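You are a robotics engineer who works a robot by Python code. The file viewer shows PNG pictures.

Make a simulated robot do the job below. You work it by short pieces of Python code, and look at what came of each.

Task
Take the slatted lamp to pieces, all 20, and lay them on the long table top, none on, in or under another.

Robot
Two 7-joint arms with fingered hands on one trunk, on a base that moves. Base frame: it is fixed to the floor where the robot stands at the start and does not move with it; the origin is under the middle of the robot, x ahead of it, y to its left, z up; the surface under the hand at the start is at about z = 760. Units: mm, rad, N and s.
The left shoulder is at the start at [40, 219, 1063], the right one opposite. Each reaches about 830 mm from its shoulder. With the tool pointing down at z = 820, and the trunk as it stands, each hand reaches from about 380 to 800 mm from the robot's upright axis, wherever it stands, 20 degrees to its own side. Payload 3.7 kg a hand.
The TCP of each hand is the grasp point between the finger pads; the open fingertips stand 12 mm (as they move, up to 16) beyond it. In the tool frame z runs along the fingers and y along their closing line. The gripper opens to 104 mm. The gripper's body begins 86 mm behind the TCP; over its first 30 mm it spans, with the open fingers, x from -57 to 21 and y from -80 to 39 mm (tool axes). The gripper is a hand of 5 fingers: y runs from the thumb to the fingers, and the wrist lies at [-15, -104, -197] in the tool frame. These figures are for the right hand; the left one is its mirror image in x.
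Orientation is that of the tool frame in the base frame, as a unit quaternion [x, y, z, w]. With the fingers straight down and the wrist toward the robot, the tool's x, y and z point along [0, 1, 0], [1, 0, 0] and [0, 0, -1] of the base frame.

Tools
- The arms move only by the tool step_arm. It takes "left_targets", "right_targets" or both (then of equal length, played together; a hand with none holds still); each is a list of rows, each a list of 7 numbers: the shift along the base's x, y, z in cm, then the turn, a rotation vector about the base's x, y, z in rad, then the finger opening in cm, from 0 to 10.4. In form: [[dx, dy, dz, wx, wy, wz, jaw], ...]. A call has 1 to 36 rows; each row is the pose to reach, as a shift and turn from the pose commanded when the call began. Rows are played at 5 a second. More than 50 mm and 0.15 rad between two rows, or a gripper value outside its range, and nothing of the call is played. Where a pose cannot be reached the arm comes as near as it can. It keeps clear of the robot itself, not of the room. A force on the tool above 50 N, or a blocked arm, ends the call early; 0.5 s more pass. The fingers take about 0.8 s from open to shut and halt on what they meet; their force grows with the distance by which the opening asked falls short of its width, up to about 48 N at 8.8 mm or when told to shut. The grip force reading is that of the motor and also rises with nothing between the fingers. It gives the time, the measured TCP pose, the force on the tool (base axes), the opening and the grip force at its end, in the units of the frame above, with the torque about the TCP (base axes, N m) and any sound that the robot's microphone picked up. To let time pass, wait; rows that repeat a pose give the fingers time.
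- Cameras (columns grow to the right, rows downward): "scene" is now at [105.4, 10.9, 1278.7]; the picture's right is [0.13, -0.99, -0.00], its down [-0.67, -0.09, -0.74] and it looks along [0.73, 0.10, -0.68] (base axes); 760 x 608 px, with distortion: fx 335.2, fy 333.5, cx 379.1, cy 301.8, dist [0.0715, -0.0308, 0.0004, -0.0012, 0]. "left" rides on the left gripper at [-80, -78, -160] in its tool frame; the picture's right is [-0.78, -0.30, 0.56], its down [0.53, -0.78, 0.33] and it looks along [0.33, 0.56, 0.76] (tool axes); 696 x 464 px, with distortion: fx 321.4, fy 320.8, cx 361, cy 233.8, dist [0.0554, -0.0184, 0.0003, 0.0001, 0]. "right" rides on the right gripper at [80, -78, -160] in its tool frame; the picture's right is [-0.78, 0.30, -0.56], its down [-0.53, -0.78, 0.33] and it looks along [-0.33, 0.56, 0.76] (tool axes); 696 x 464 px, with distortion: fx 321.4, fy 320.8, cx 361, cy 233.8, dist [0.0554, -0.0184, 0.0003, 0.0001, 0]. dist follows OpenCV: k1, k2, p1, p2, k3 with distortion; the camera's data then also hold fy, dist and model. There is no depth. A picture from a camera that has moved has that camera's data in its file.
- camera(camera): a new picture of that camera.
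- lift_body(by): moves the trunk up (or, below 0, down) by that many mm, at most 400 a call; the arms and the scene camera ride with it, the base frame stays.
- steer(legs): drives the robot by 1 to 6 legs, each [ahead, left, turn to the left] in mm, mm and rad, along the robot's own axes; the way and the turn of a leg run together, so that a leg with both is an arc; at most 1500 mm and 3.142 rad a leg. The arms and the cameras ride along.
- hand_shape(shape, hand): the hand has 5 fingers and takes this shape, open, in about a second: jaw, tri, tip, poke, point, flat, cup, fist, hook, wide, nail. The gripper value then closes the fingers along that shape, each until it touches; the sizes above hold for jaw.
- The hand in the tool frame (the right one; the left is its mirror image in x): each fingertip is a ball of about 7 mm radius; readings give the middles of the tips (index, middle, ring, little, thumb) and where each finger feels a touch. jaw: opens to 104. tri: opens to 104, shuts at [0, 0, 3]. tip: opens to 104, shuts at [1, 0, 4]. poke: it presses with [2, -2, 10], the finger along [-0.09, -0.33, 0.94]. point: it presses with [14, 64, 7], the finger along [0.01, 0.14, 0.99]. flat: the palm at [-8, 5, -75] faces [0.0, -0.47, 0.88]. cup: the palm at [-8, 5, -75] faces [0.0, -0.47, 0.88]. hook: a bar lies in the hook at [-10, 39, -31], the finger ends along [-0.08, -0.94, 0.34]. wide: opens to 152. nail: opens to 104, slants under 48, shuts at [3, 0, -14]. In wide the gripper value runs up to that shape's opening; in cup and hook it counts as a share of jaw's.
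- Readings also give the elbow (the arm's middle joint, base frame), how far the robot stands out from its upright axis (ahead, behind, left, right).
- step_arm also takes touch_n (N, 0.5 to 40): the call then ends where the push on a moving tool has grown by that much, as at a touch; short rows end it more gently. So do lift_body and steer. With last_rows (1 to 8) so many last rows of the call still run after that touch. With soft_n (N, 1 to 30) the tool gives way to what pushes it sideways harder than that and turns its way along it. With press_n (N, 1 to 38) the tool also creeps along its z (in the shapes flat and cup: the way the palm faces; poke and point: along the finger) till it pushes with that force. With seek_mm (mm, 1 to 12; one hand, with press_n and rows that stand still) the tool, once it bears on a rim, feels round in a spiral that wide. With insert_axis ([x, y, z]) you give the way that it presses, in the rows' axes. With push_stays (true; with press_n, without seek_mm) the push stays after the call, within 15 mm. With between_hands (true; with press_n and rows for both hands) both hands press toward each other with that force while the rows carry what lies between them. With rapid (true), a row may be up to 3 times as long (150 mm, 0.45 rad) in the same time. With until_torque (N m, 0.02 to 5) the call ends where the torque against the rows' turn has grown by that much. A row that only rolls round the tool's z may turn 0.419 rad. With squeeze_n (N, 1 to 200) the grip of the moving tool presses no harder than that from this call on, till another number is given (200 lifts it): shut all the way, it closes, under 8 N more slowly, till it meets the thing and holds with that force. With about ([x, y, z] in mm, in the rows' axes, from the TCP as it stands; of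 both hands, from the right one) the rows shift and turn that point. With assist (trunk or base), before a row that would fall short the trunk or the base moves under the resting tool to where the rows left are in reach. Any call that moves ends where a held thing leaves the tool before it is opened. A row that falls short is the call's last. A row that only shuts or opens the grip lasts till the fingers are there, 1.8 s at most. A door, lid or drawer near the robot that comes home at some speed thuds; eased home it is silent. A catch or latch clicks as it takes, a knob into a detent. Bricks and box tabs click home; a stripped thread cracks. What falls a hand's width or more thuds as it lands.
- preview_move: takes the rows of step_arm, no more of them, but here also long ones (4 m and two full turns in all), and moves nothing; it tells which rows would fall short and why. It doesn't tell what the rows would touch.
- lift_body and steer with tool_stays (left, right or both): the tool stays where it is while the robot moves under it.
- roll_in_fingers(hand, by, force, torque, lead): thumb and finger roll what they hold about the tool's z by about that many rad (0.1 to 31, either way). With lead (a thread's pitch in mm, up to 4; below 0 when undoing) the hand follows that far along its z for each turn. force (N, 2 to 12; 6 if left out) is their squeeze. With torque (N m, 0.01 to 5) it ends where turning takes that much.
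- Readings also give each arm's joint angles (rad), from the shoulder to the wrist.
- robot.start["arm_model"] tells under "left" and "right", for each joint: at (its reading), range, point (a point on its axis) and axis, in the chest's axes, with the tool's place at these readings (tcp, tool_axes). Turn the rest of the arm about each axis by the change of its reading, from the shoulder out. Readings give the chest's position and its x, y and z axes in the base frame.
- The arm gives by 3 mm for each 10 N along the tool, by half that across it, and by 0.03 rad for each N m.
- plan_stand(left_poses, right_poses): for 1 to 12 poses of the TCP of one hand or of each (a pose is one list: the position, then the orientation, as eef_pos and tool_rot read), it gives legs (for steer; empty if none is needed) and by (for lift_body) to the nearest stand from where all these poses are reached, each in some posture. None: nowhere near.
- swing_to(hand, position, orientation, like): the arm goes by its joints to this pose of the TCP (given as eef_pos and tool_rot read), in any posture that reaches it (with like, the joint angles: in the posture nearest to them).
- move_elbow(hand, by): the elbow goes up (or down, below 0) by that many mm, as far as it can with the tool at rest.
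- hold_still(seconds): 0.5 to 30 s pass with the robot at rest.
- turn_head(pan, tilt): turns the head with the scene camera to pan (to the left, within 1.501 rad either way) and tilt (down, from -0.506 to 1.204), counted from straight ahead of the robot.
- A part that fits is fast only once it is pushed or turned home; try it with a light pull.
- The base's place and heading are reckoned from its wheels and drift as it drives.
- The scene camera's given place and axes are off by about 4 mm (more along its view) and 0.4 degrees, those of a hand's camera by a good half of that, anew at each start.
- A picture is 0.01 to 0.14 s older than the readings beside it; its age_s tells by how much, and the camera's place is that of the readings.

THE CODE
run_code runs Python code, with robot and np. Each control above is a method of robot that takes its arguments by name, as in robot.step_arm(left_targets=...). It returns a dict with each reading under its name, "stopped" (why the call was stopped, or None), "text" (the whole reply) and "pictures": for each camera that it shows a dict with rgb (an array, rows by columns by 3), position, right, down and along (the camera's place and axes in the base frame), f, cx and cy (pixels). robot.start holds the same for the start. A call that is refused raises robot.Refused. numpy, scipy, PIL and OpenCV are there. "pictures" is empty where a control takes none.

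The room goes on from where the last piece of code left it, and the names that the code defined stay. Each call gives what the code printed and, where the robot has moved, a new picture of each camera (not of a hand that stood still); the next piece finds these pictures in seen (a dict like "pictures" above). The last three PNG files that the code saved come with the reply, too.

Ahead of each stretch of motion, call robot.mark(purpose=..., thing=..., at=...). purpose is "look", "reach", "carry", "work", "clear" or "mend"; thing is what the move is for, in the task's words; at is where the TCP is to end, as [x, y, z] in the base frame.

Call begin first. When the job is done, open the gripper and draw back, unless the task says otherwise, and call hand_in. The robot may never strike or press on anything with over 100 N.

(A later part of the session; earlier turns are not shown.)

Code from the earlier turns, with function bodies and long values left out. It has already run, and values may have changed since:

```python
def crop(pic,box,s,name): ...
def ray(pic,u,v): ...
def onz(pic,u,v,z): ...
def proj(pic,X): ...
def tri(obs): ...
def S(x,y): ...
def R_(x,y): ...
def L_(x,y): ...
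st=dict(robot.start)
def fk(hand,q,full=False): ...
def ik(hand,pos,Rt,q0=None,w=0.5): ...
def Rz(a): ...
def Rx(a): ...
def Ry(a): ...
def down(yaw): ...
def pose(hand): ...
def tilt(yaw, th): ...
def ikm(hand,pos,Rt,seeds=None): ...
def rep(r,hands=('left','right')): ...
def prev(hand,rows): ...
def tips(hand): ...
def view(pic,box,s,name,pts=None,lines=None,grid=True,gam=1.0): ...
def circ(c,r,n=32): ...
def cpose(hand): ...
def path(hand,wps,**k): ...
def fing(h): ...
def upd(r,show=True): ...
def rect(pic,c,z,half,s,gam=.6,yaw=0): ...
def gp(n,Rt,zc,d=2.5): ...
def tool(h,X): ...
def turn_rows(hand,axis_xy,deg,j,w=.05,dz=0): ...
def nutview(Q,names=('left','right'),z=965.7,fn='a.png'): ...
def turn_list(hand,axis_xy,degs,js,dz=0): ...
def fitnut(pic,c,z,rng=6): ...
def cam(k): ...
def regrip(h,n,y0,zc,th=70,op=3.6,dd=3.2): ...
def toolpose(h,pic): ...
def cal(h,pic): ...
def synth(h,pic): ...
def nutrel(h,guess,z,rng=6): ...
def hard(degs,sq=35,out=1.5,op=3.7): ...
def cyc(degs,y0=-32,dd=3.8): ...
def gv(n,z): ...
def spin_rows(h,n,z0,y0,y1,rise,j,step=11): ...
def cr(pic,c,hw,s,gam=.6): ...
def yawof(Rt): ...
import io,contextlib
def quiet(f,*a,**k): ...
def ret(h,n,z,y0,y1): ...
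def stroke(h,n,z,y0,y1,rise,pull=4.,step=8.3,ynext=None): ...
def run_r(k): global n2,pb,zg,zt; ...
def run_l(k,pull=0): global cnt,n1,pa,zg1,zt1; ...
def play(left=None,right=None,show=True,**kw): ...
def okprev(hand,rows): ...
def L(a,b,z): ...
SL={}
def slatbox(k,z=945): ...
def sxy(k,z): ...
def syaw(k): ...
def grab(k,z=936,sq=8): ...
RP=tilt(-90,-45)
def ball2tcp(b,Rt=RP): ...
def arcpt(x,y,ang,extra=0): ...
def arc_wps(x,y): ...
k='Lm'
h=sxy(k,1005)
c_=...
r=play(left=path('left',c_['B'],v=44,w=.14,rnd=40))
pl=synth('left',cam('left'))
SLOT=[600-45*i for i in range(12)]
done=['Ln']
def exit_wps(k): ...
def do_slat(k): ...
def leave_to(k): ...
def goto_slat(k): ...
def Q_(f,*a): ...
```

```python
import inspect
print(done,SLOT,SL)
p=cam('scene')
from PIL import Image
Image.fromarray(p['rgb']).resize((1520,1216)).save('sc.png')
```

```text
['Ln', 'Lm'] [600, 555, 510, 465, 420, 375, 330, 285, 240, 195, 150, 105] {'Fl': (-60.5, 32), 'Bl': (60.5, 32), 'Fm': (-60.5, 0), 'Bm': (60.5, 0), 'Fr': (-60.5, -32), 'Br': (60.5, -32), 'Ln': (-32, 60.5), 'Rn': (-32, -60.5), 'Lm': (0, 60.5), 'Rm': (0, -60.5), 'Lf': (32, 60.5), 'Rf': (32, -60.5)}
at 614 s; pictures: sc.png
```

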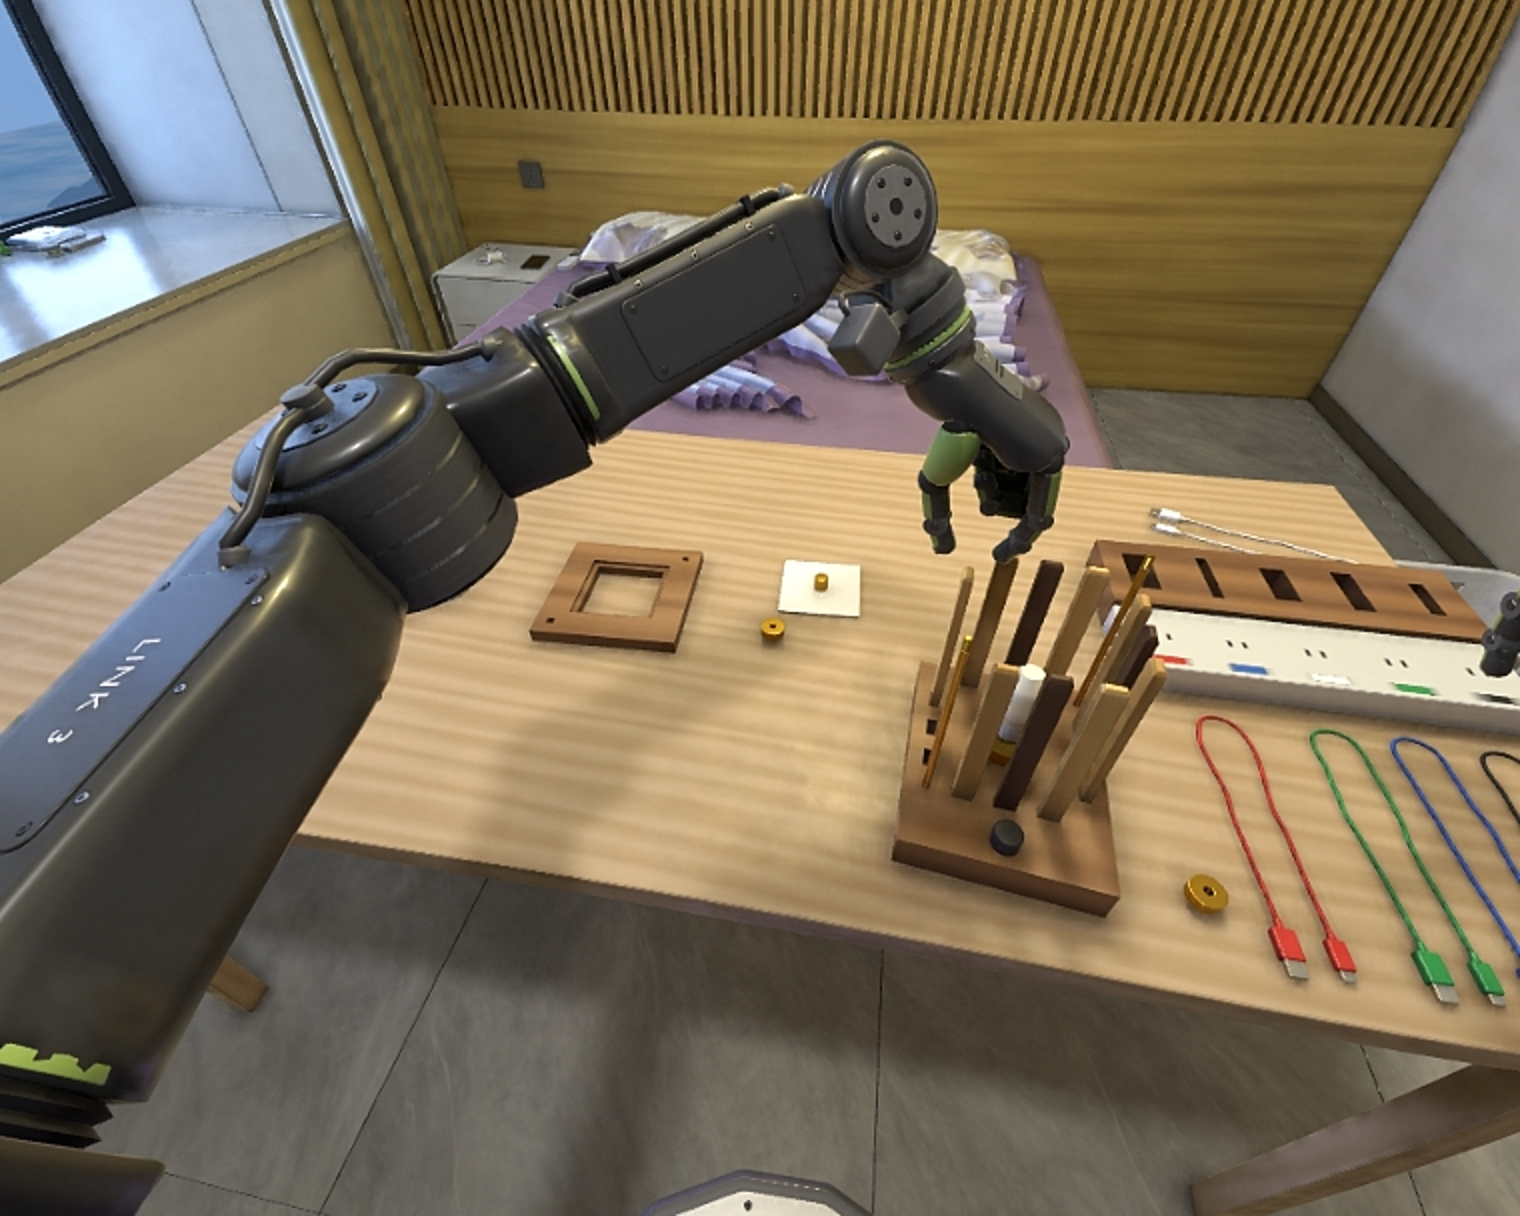

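```python
if Q_(do_slat,'Lf'):
    p=cam('scene');Image.fromarray(p['rgb']).resize((1140,912)).save('sc.png')
    Q_(leave_to,'Bl')
print(done)
```

```text
Lf grip [656.7, -95.5, 936.8] 4.4 1.6
    left F [0.5, 0.3, 0.8] T [0.0, -0.01, 0.02] [[-1.1, 10.2, 3.5], [8.9, -2.5, -47.1], [0.4, -10.8, 2.8]] [[-1.3, 3.8, 3.7], None, None, None, [0.1, -4.3, 2.9]]
 laid [535.2, 509.1, 771.5] [1.152, 1.695, -1.665, 1.503, 2.845, -0.878, -2.796] None
    left F [-0.6, 0.3, 0.9] T [-0.05, 0.02, 0.03] [[-1.5, 8.3, 2.9], [8.4, -2.4, -59.0], [0.3, -10.4, 2.7]] [[-1.7, 4.9, 4.7], None, None, None, [-0.4, -3.7, 3.4]]
 at Bl None [1.733, -0.07, -1.401, 1.234, 1.086, -1.503, 1.14] [490.0, 179.4, 1112.0] 633.1
['Ln', 'Lm', 'Lf']
at 633 s; pictures: scene, left, sc.png, hover.png
```

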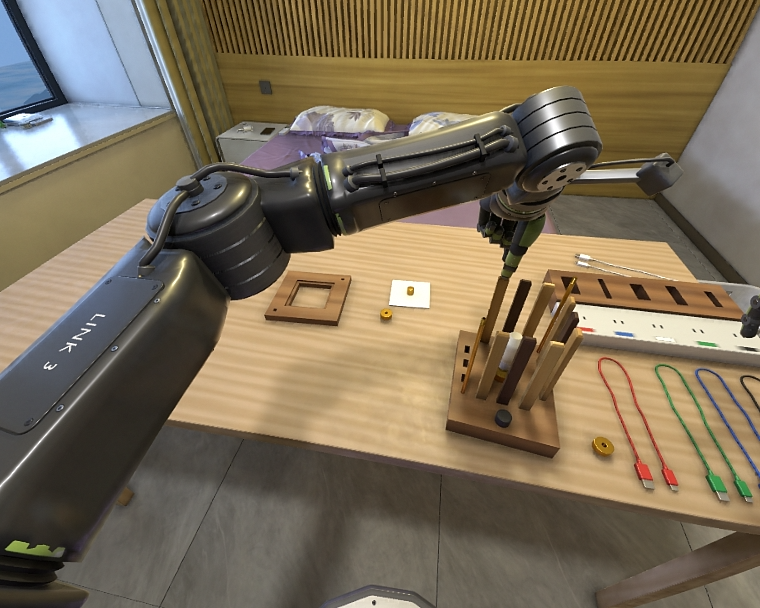

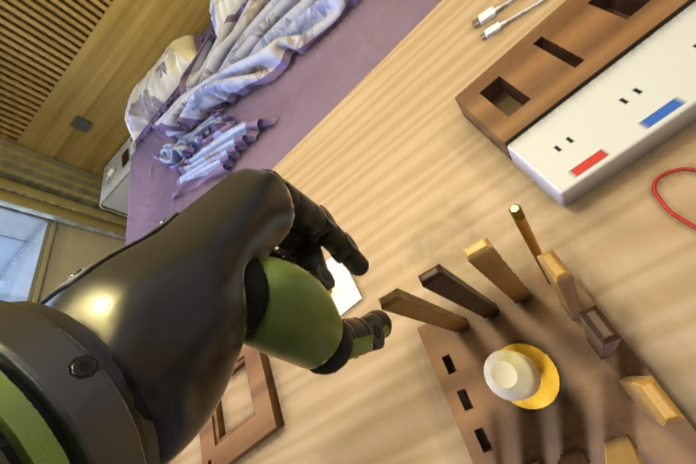

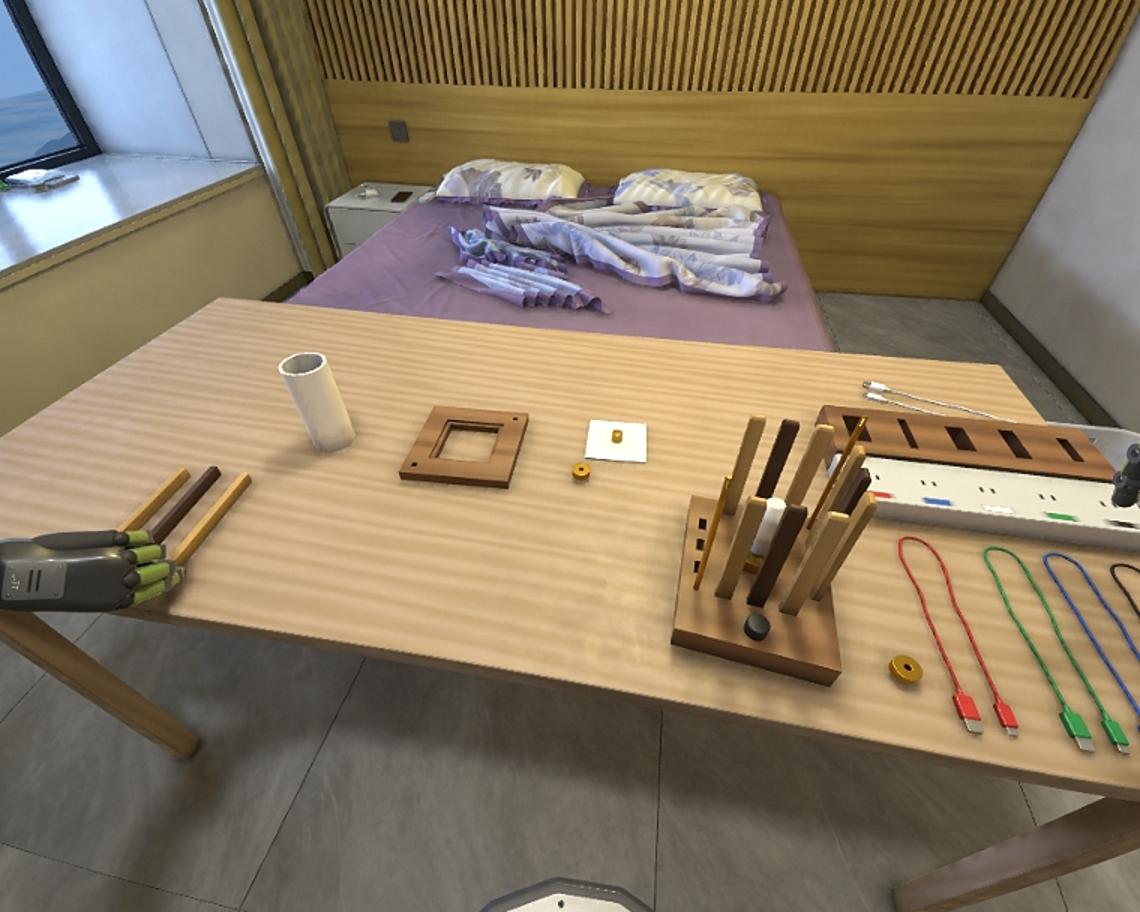

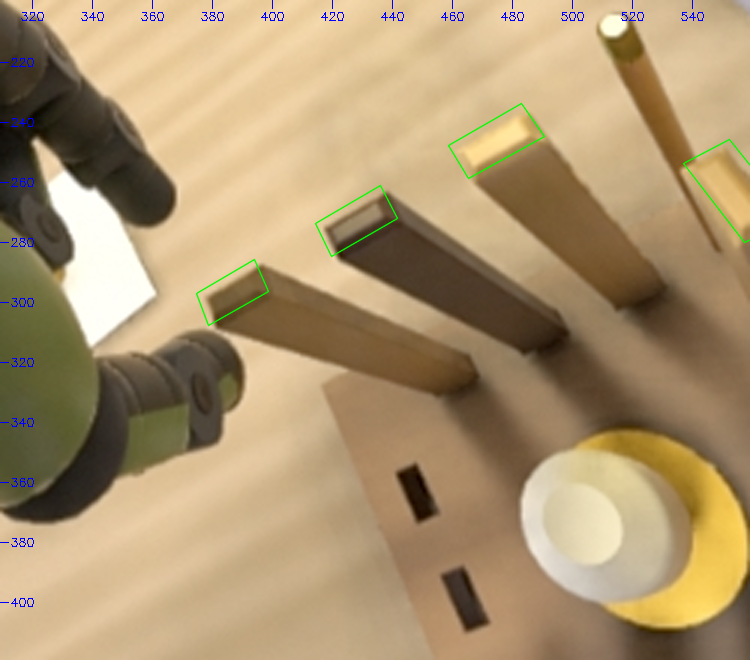

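```python
if Q_(do_slat,'Bl'):
    p=cam('scene');Image.fromarray(p['rgb']).resize((1140,912)).save('sc.png')
    Q_(leave_to,'Bm')
print(done)
```

```text
Bl grip [681.1, -129.2, 935.6] 6.7 8.5
    left F [-0.4, 0.5, 0.3] T [0.0, -0.01, -0.01] [[-2.1, 7.1, 3.3], [9.3, -4.1, -52.9], [0.4, -11.8, 3.5]] [[-2.0, 1.9, 2.8], None, None, None, [0.3, -5.9, 3.1]]
 laid [533.9, 464.4, 772.0] [1.206, 1.731, -1.702, 1.688, 2.773, -0.74, -2.698] None
    left F [0.3, 0.8, 0.9] T [0.0, 0.0, 0.0] [[0.3, 7.5, 4.4], [9.1, -3.2, -58.8], [-1.0, -10.8, 1.9]] [[-0.4, 2.2, 3.0], None, None, None, [-1.5, -6.1, 3.6]]
 at Bm None [1.794, -0.164, -1.487, 1.131, 1.161, -1.44, 1.171] [480.0, 146.3, 1126.2] 653.5
['Ln', 'Lm', 'Lf', 'Bl']
at 654 s; pictures: scene, left, sc.png, hover.png
```

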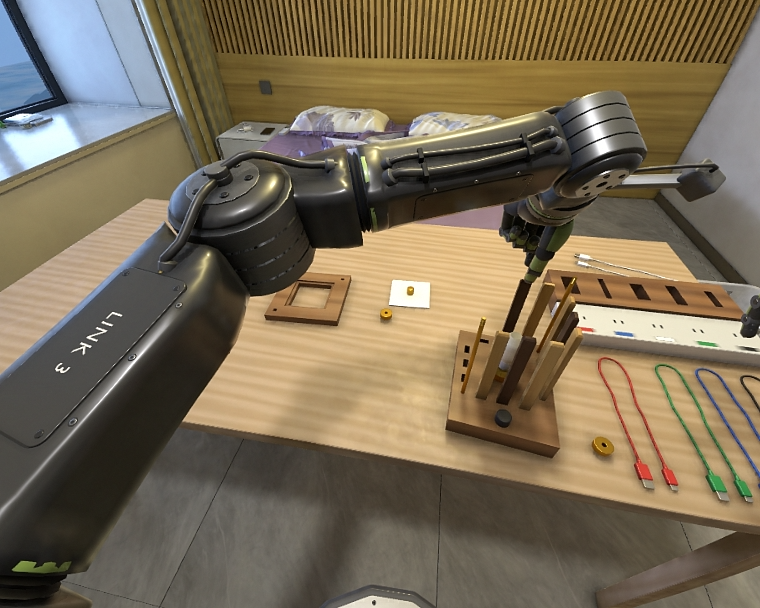

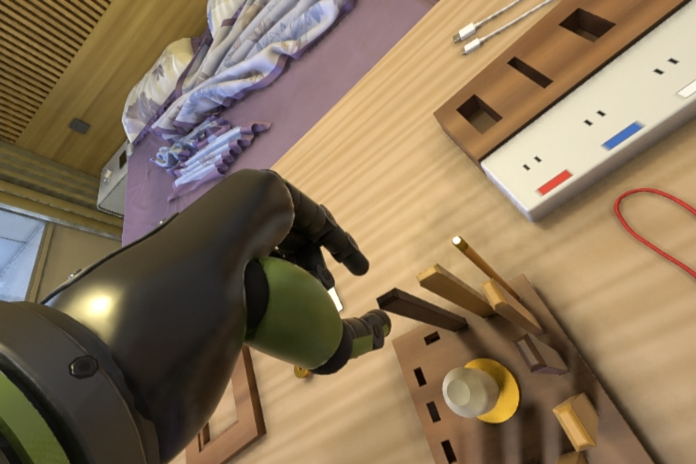

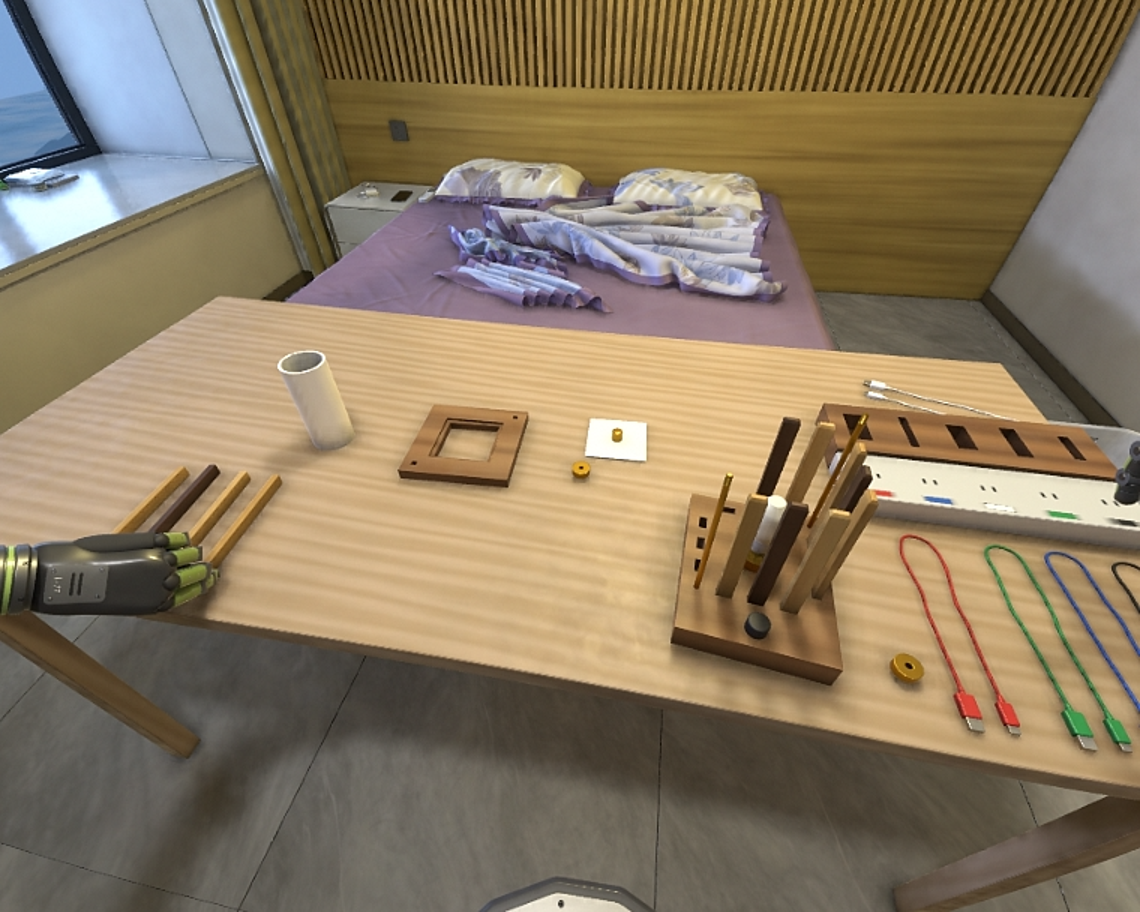

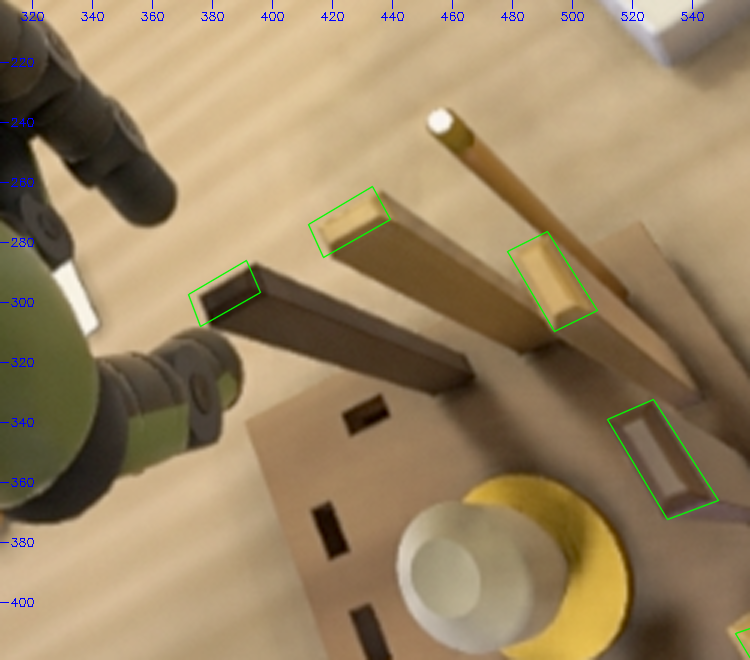

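```python
if Q_(do_slat,'Bm'):
    p=cam('scene');Image.fromarray(p['rgb']).resize((1140,912)).save('sc.png')
    Q_(leave_to,'Br')
print(done)
```

```text
Bm grip [677.5, -160.9, 933.6] 4.9 1.9
    left F [0.3, -0.5, 0.6] T [0.03, 0.01, 0.02] [[-1.1, 10.5, 4.0], [9.3, -4.2, -46.1], [-1.4, -9.8, 4.2]] [[-1.1, 5.3, 4.0], None, None, None, [-0.1, -2.6, 4.0]]
 laid [533.1, 419.6, 772.6] [1.19, 1.735, -1.689, 1.848, 2.69, -0.595, -2.601] None
    left F [-0.6, 0.1, -0.3] T [0.03, -0.03, -0.02] [[-1.4, 9.6, 4.1], [8.3, -1.9, -58.2], [0.4, -8.0, 3.1]] [[-0.9, 4.5, 3.2], None, None, None, [-0.2, -3.0, 2.8]]
 at Br None [1.826, -0.279, -1.517, 0.995, 1.197, -1.415, 1.157] [471.7, 116.3, 1132.7] 673.0
['Ln', 'Lm', 'Lf', 'Bl', 'Bm']
at 673 s; pictures: scene, left, sc.png, hover.png
```

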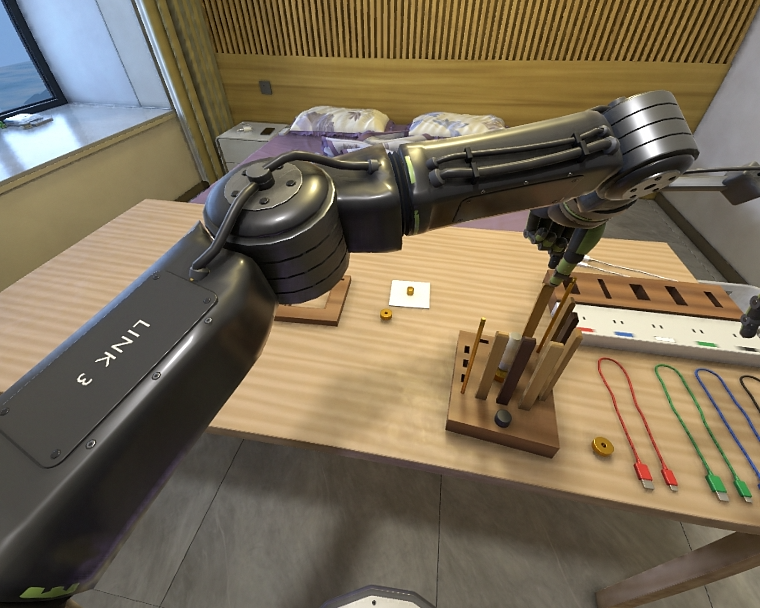

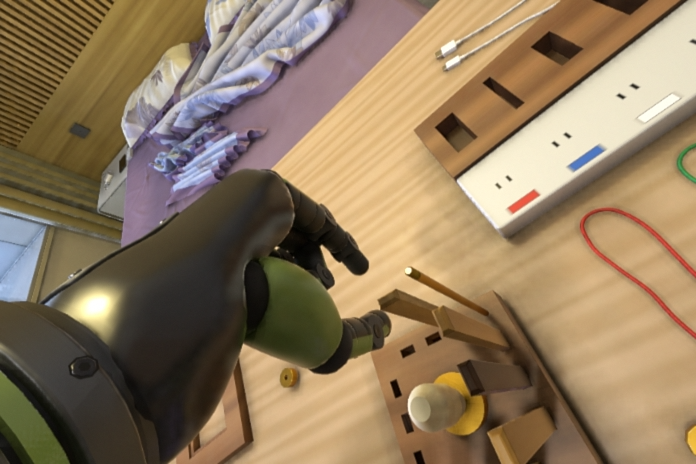

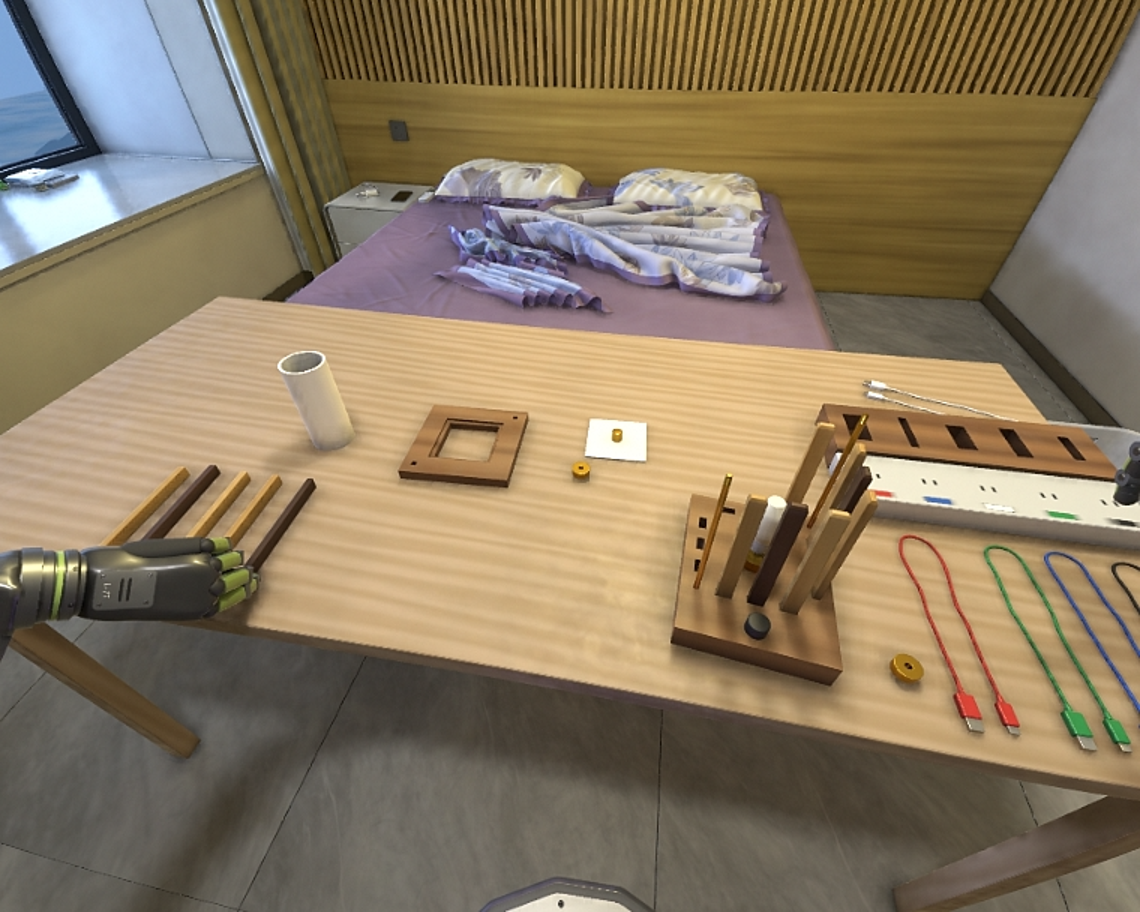

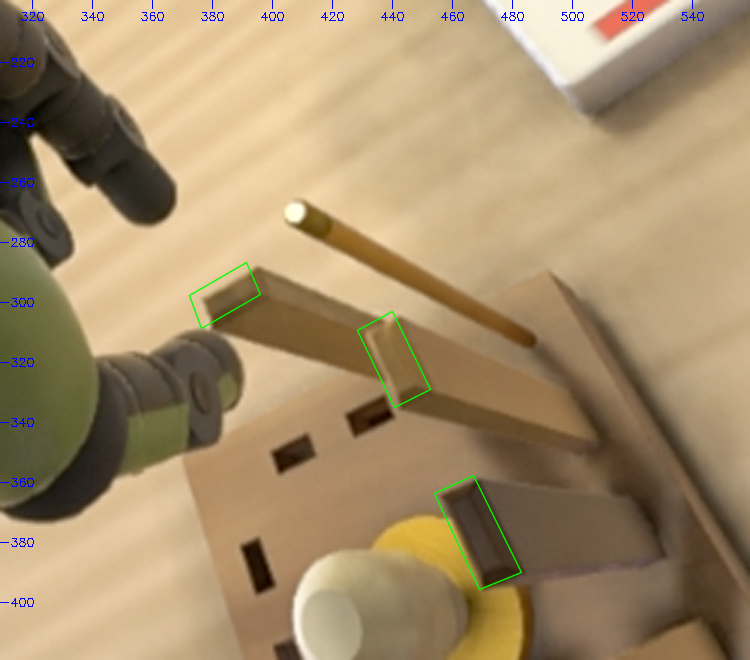

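```python
if Q_(do_slat,'Br'):
    p=cam('scene');Image.fromarray(p['rgb']).resize((1140,912)).save('sc.png')
    Q_(leave_to,'Fl')
print(done)
```

```text
Br grip [672.6, -191.6, 936.0] 5.7 7.7
    left F [0.5, -0.7, 0.3] T [0.07, -0.04, 0.01] [[-1.1, 6.7, 3.6], [9.1, -3.1, -51.6], [-0.9, -10.9, 1.6]] [[-1.6, 3.1, 3.5], None, None, None, [-0.2, -4.6, 2.2]]
 laid [533.5, 374.9, 774.1] [1.257, 1.721, -1.752, 1.986, 2.555, -0.468, -2.452] None
    left F [-0.5, 0.1, 0.2] T [-0.01, -0.02, 0.01] [[-3.1, 7.3, 3.7], [8.8, -1.7, -58.7], [0.5, -10.9, 3.4]] [[-2.2, 2.9, 4.8], None, None, None, [-0.9, -5.6, 4.7]]
 at Fl None [1.813, 0.031, -1.435, 1.738, 1.187, -1.651, 1.527] [486.2, 210.5, 1135.6] 693.2
['Ln', 'Lm', 'Lf', 'Bl', 'Bm', 'Br']
at 693 s; pictures: scene, left, sc.png, hover.png
```

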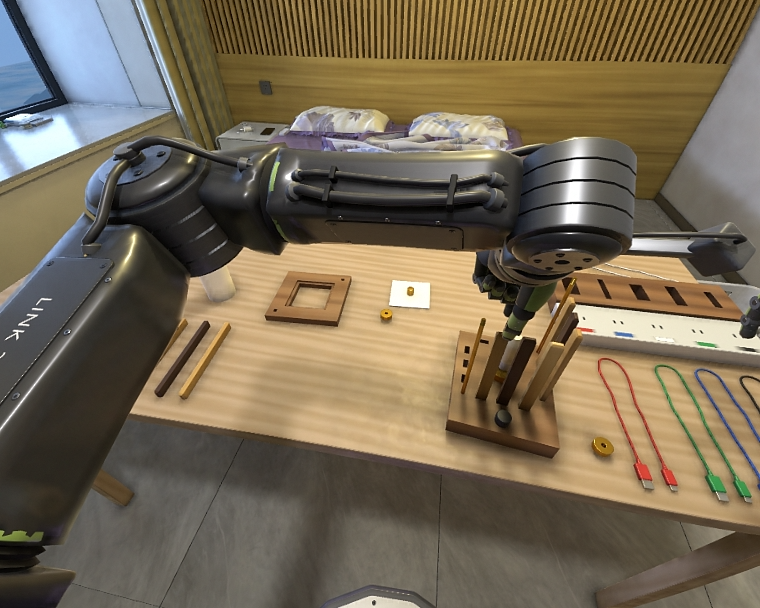

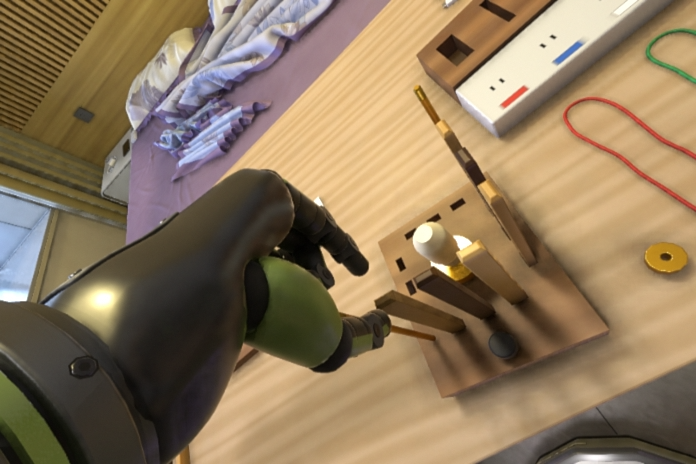

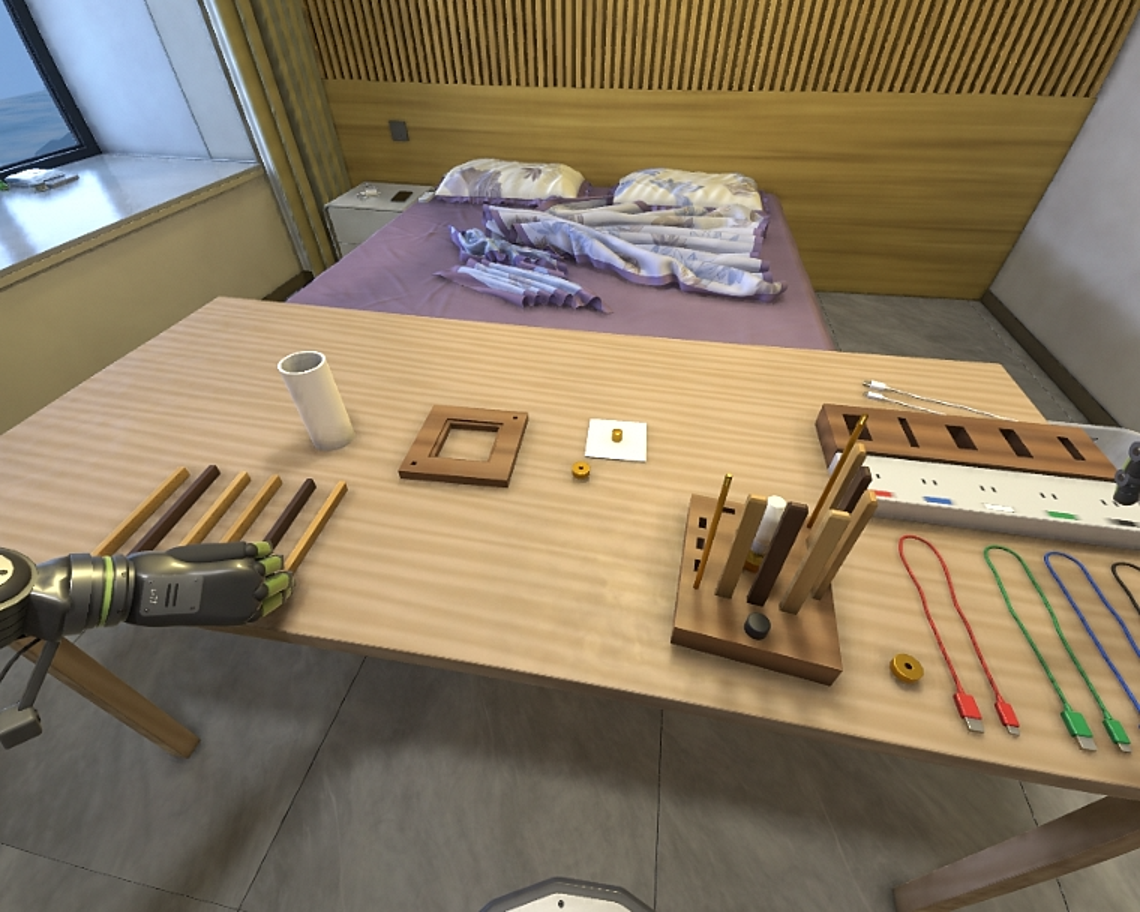

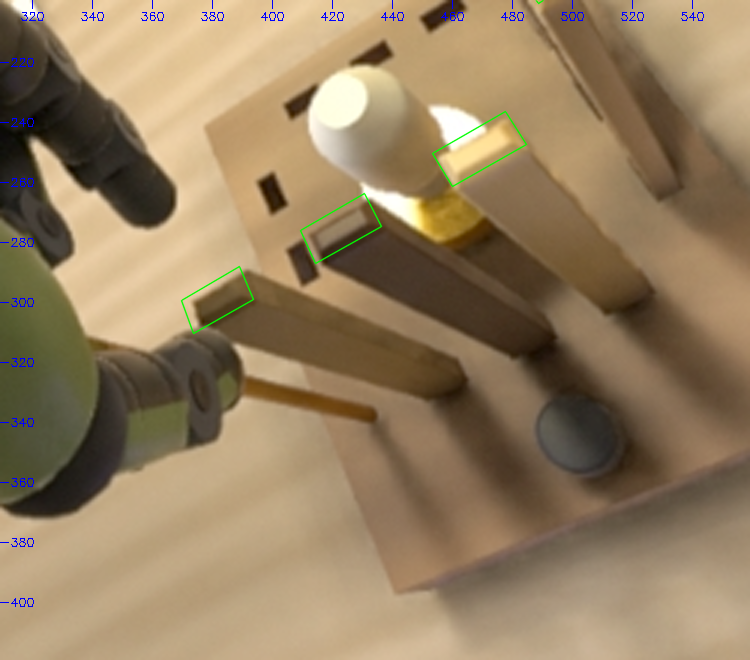

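```python
print({k:v for k,v in st.items() if 'left' in k and ('tip' in k or 'finger' in k)})
tp=[v for k,v in st.items() if 'left' in k and 'tip' in k][0]
ok=all(t[2]<-40 for t in tp[1:-1])
print(ok)
if ok and Q_(do_slat,'Fl'):
    p=cam('scene');Image.fromarray(p['rgb']).resize((1140,912)).save('sc.png')
    Q_(leave_to,'Fm')
print(done)
```

```text
{'left_finger_gap': 21.4, 'left_finger_force': 0.0, 'left_fingertips': [[0.4, 19.2, 4.6], [9.5, -2.7, -47.1], [24.9, -6.9, -55.4], [36.0, -9.0, -62.5], [0.5, -20.4, 2.6]]}
True
Fl grip [561.5, -110.3, 935.1] 3.3 8.0
    left F [0.3, 0.6, -0.8] T [0.0, 0.0, -0.02] [[-1.6, 6.8, 3.6], [9.6, -3.1, -54.3], [0.3, -11.0, 3.8]] [[-2.4, 1.9, 3.5], None, None, None, [-0.7, -5.3, 3.2]]
 laid [533.5, 329.9, 772.3] [0.967, 1.674, -1.492, 2.107, 2.388, -0.305, -2.248] None
    left F [0.2, 0.2, 0.6] T [-0.01, -0.02, 0.01] [[-0.8, 7.7, 4.4], [8.1, -1.9, -59.3], [-0.1, -10.9, 2.7]] [[-0.8, 3.4, 6.6], None, None, None, [-0.3, -6.2, 4.6]]
 at Fm None [1.895, -0.056, -1.506, 1.646, 1.255, -1.581, 1.557] [479.6, 185.1, 1159.2] 713.1
['Ln', 'Lm', 'Lf', 'Bl', 'Bm', 'Br', 'Fl']
at 713 s; pictures: scene, left, sc.png, hover.png
```

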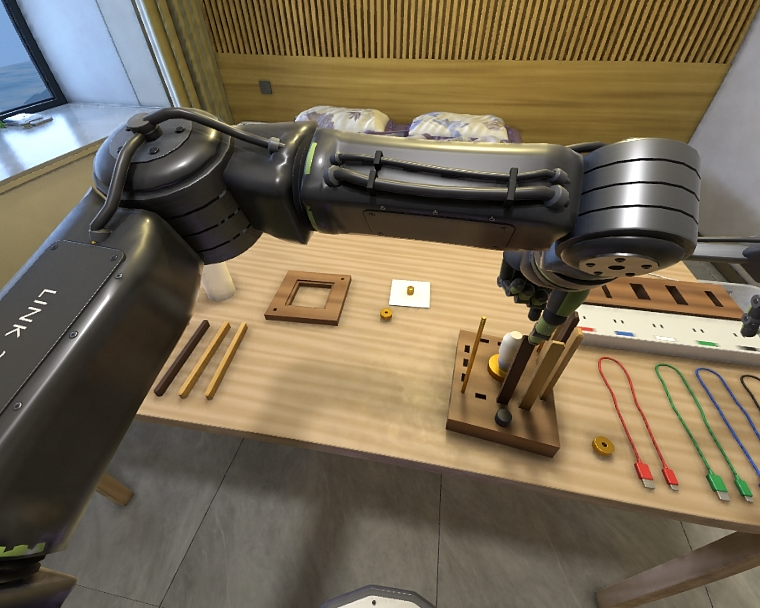

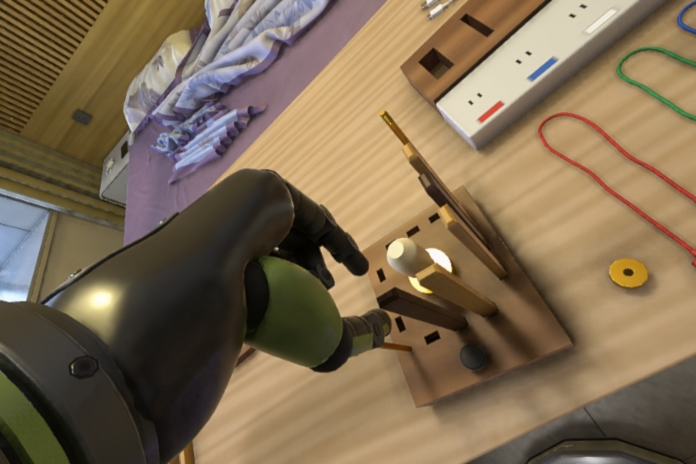

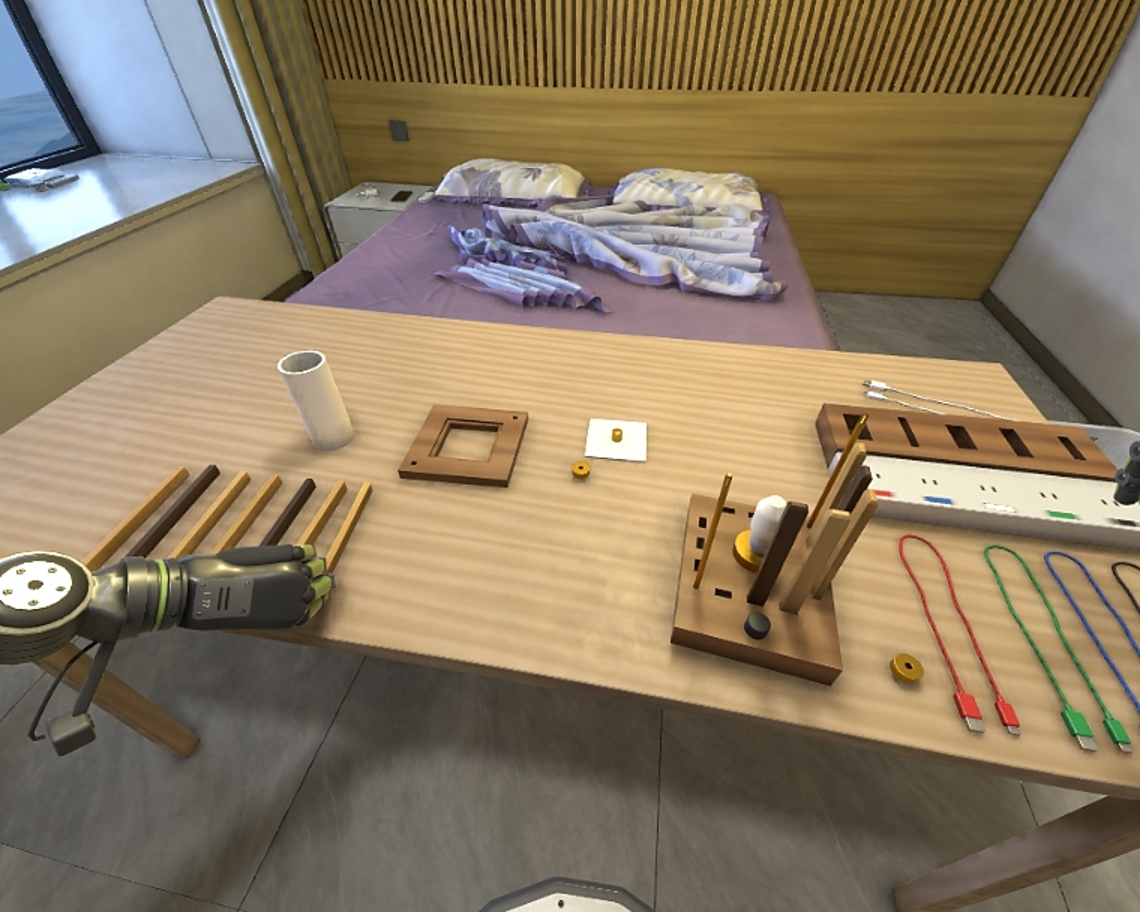

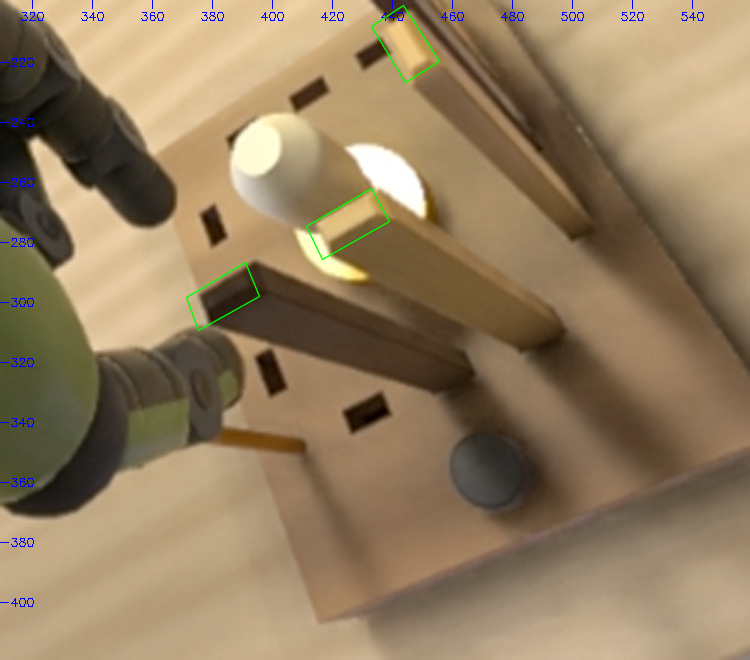

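```python
ps=cam('scene');pl=synth('left',cam('left'));pr=synth('right',cam('right'))
view(ps,(470,385,540,445),10,'a.png',gam=.6)
view(pl,(440,325,510,385),10,'b.png',gam=.6)
view(pr,(0,0,696,464),2,'c.png',pts=[L(-95,0,806)],gam=.7)
```

```text
at 713 s; pictures: a.png, b.png, c.png
```

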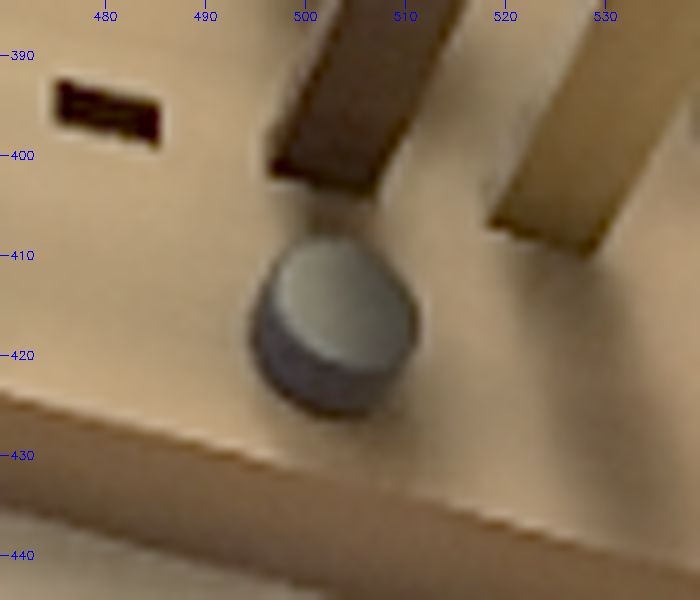

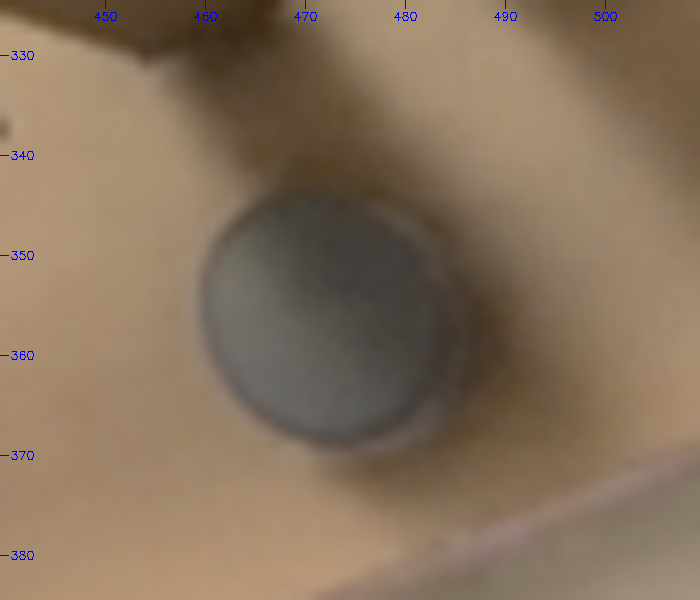

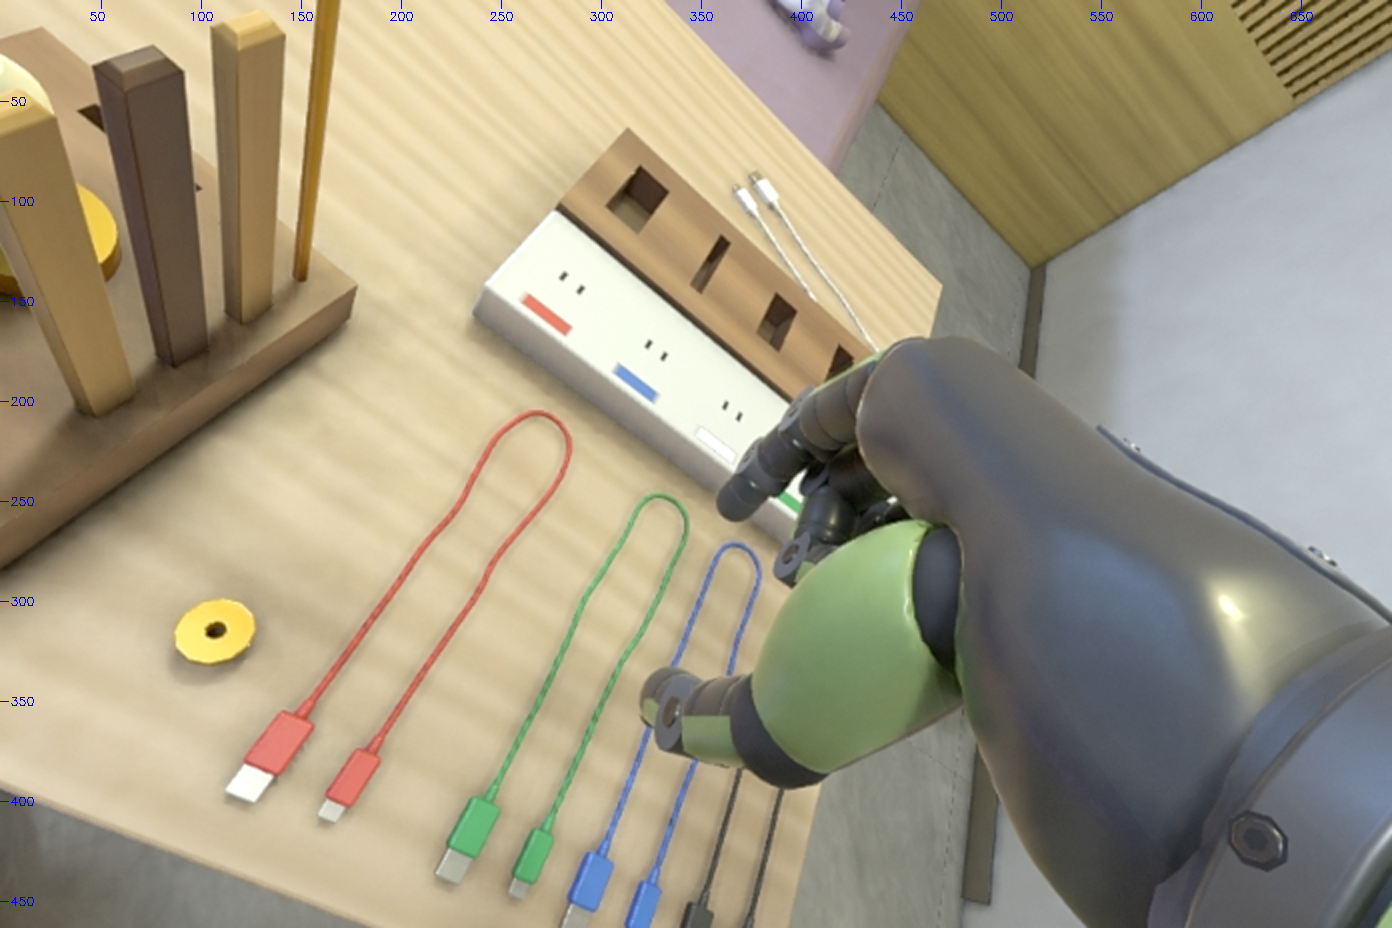

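```python
print(tri([(ps,504.2,415),(pl,471.5,356)]))
def exit_wps(k):
    a,b=SL[k];Rk=down(syaw(k));z=998
    if k[0]=='F': return [(L(a,b,z),Rk,0),(L(-100,b+8,z),Rk,0),(L(-100,135,z),down(-45),0)]
    if k[0]=='R': return [(L(a,b,z),Rk,0),(L(-100,b,z),Rk,0),(L(-100,135,z),down(-92),0)]
if Q_(do_slat,'Fm'):
    p=cam('scene');Image.fromarray(p['rgb']).resize((1140,912)).save('sc.png')
    Q_(leave_to,'Fr')
print(done)
```

```text
(array([ 523.71, -139.41,  806.78]), [0.5, 0.5])
Fm grip [558.1, -142.5, 935.9] 2.1 8.4
    left F [0.0, 0.2, -0.4] T [0.0, 0.01, -0.04] [[-0.5, 8.4, 4.7], [7.6, -3.6, -53.6], [-0.1, -9.8, 2.5]] [[-1.2, 2.4, 4.3], None, None, None, [0.1, -4.8, 3.1]]
 laid [533.0, 285.4, 770.7] [1.033, 1.604, -1.567, 2.206, 1.85, -0.215, -1.703] None
    left F [1.6, 0.6, 1.1] T [0.0, -0.07, -0.02] [[-1.8, 6.5, 3.7], [8.2, -1.2, -57.8], [-1.2, -11.5, 2.7]] [[-2.2, 4.2, 6.4], None, None, None, [-1.3, -5.2, 3.0]]
 at Fr None [1.934, -0.154, -1.539, 1.546, 1.285, -1.545, 1.567] [471.8, 151.2, 1167.7] 733.2
['Ln', 'Lm', 'Lf', 'Bl', 'Bm', 'Br', 'Fl', 'Fm']
at 733 s; pictures: scene, left, sc.png, hover.png
```

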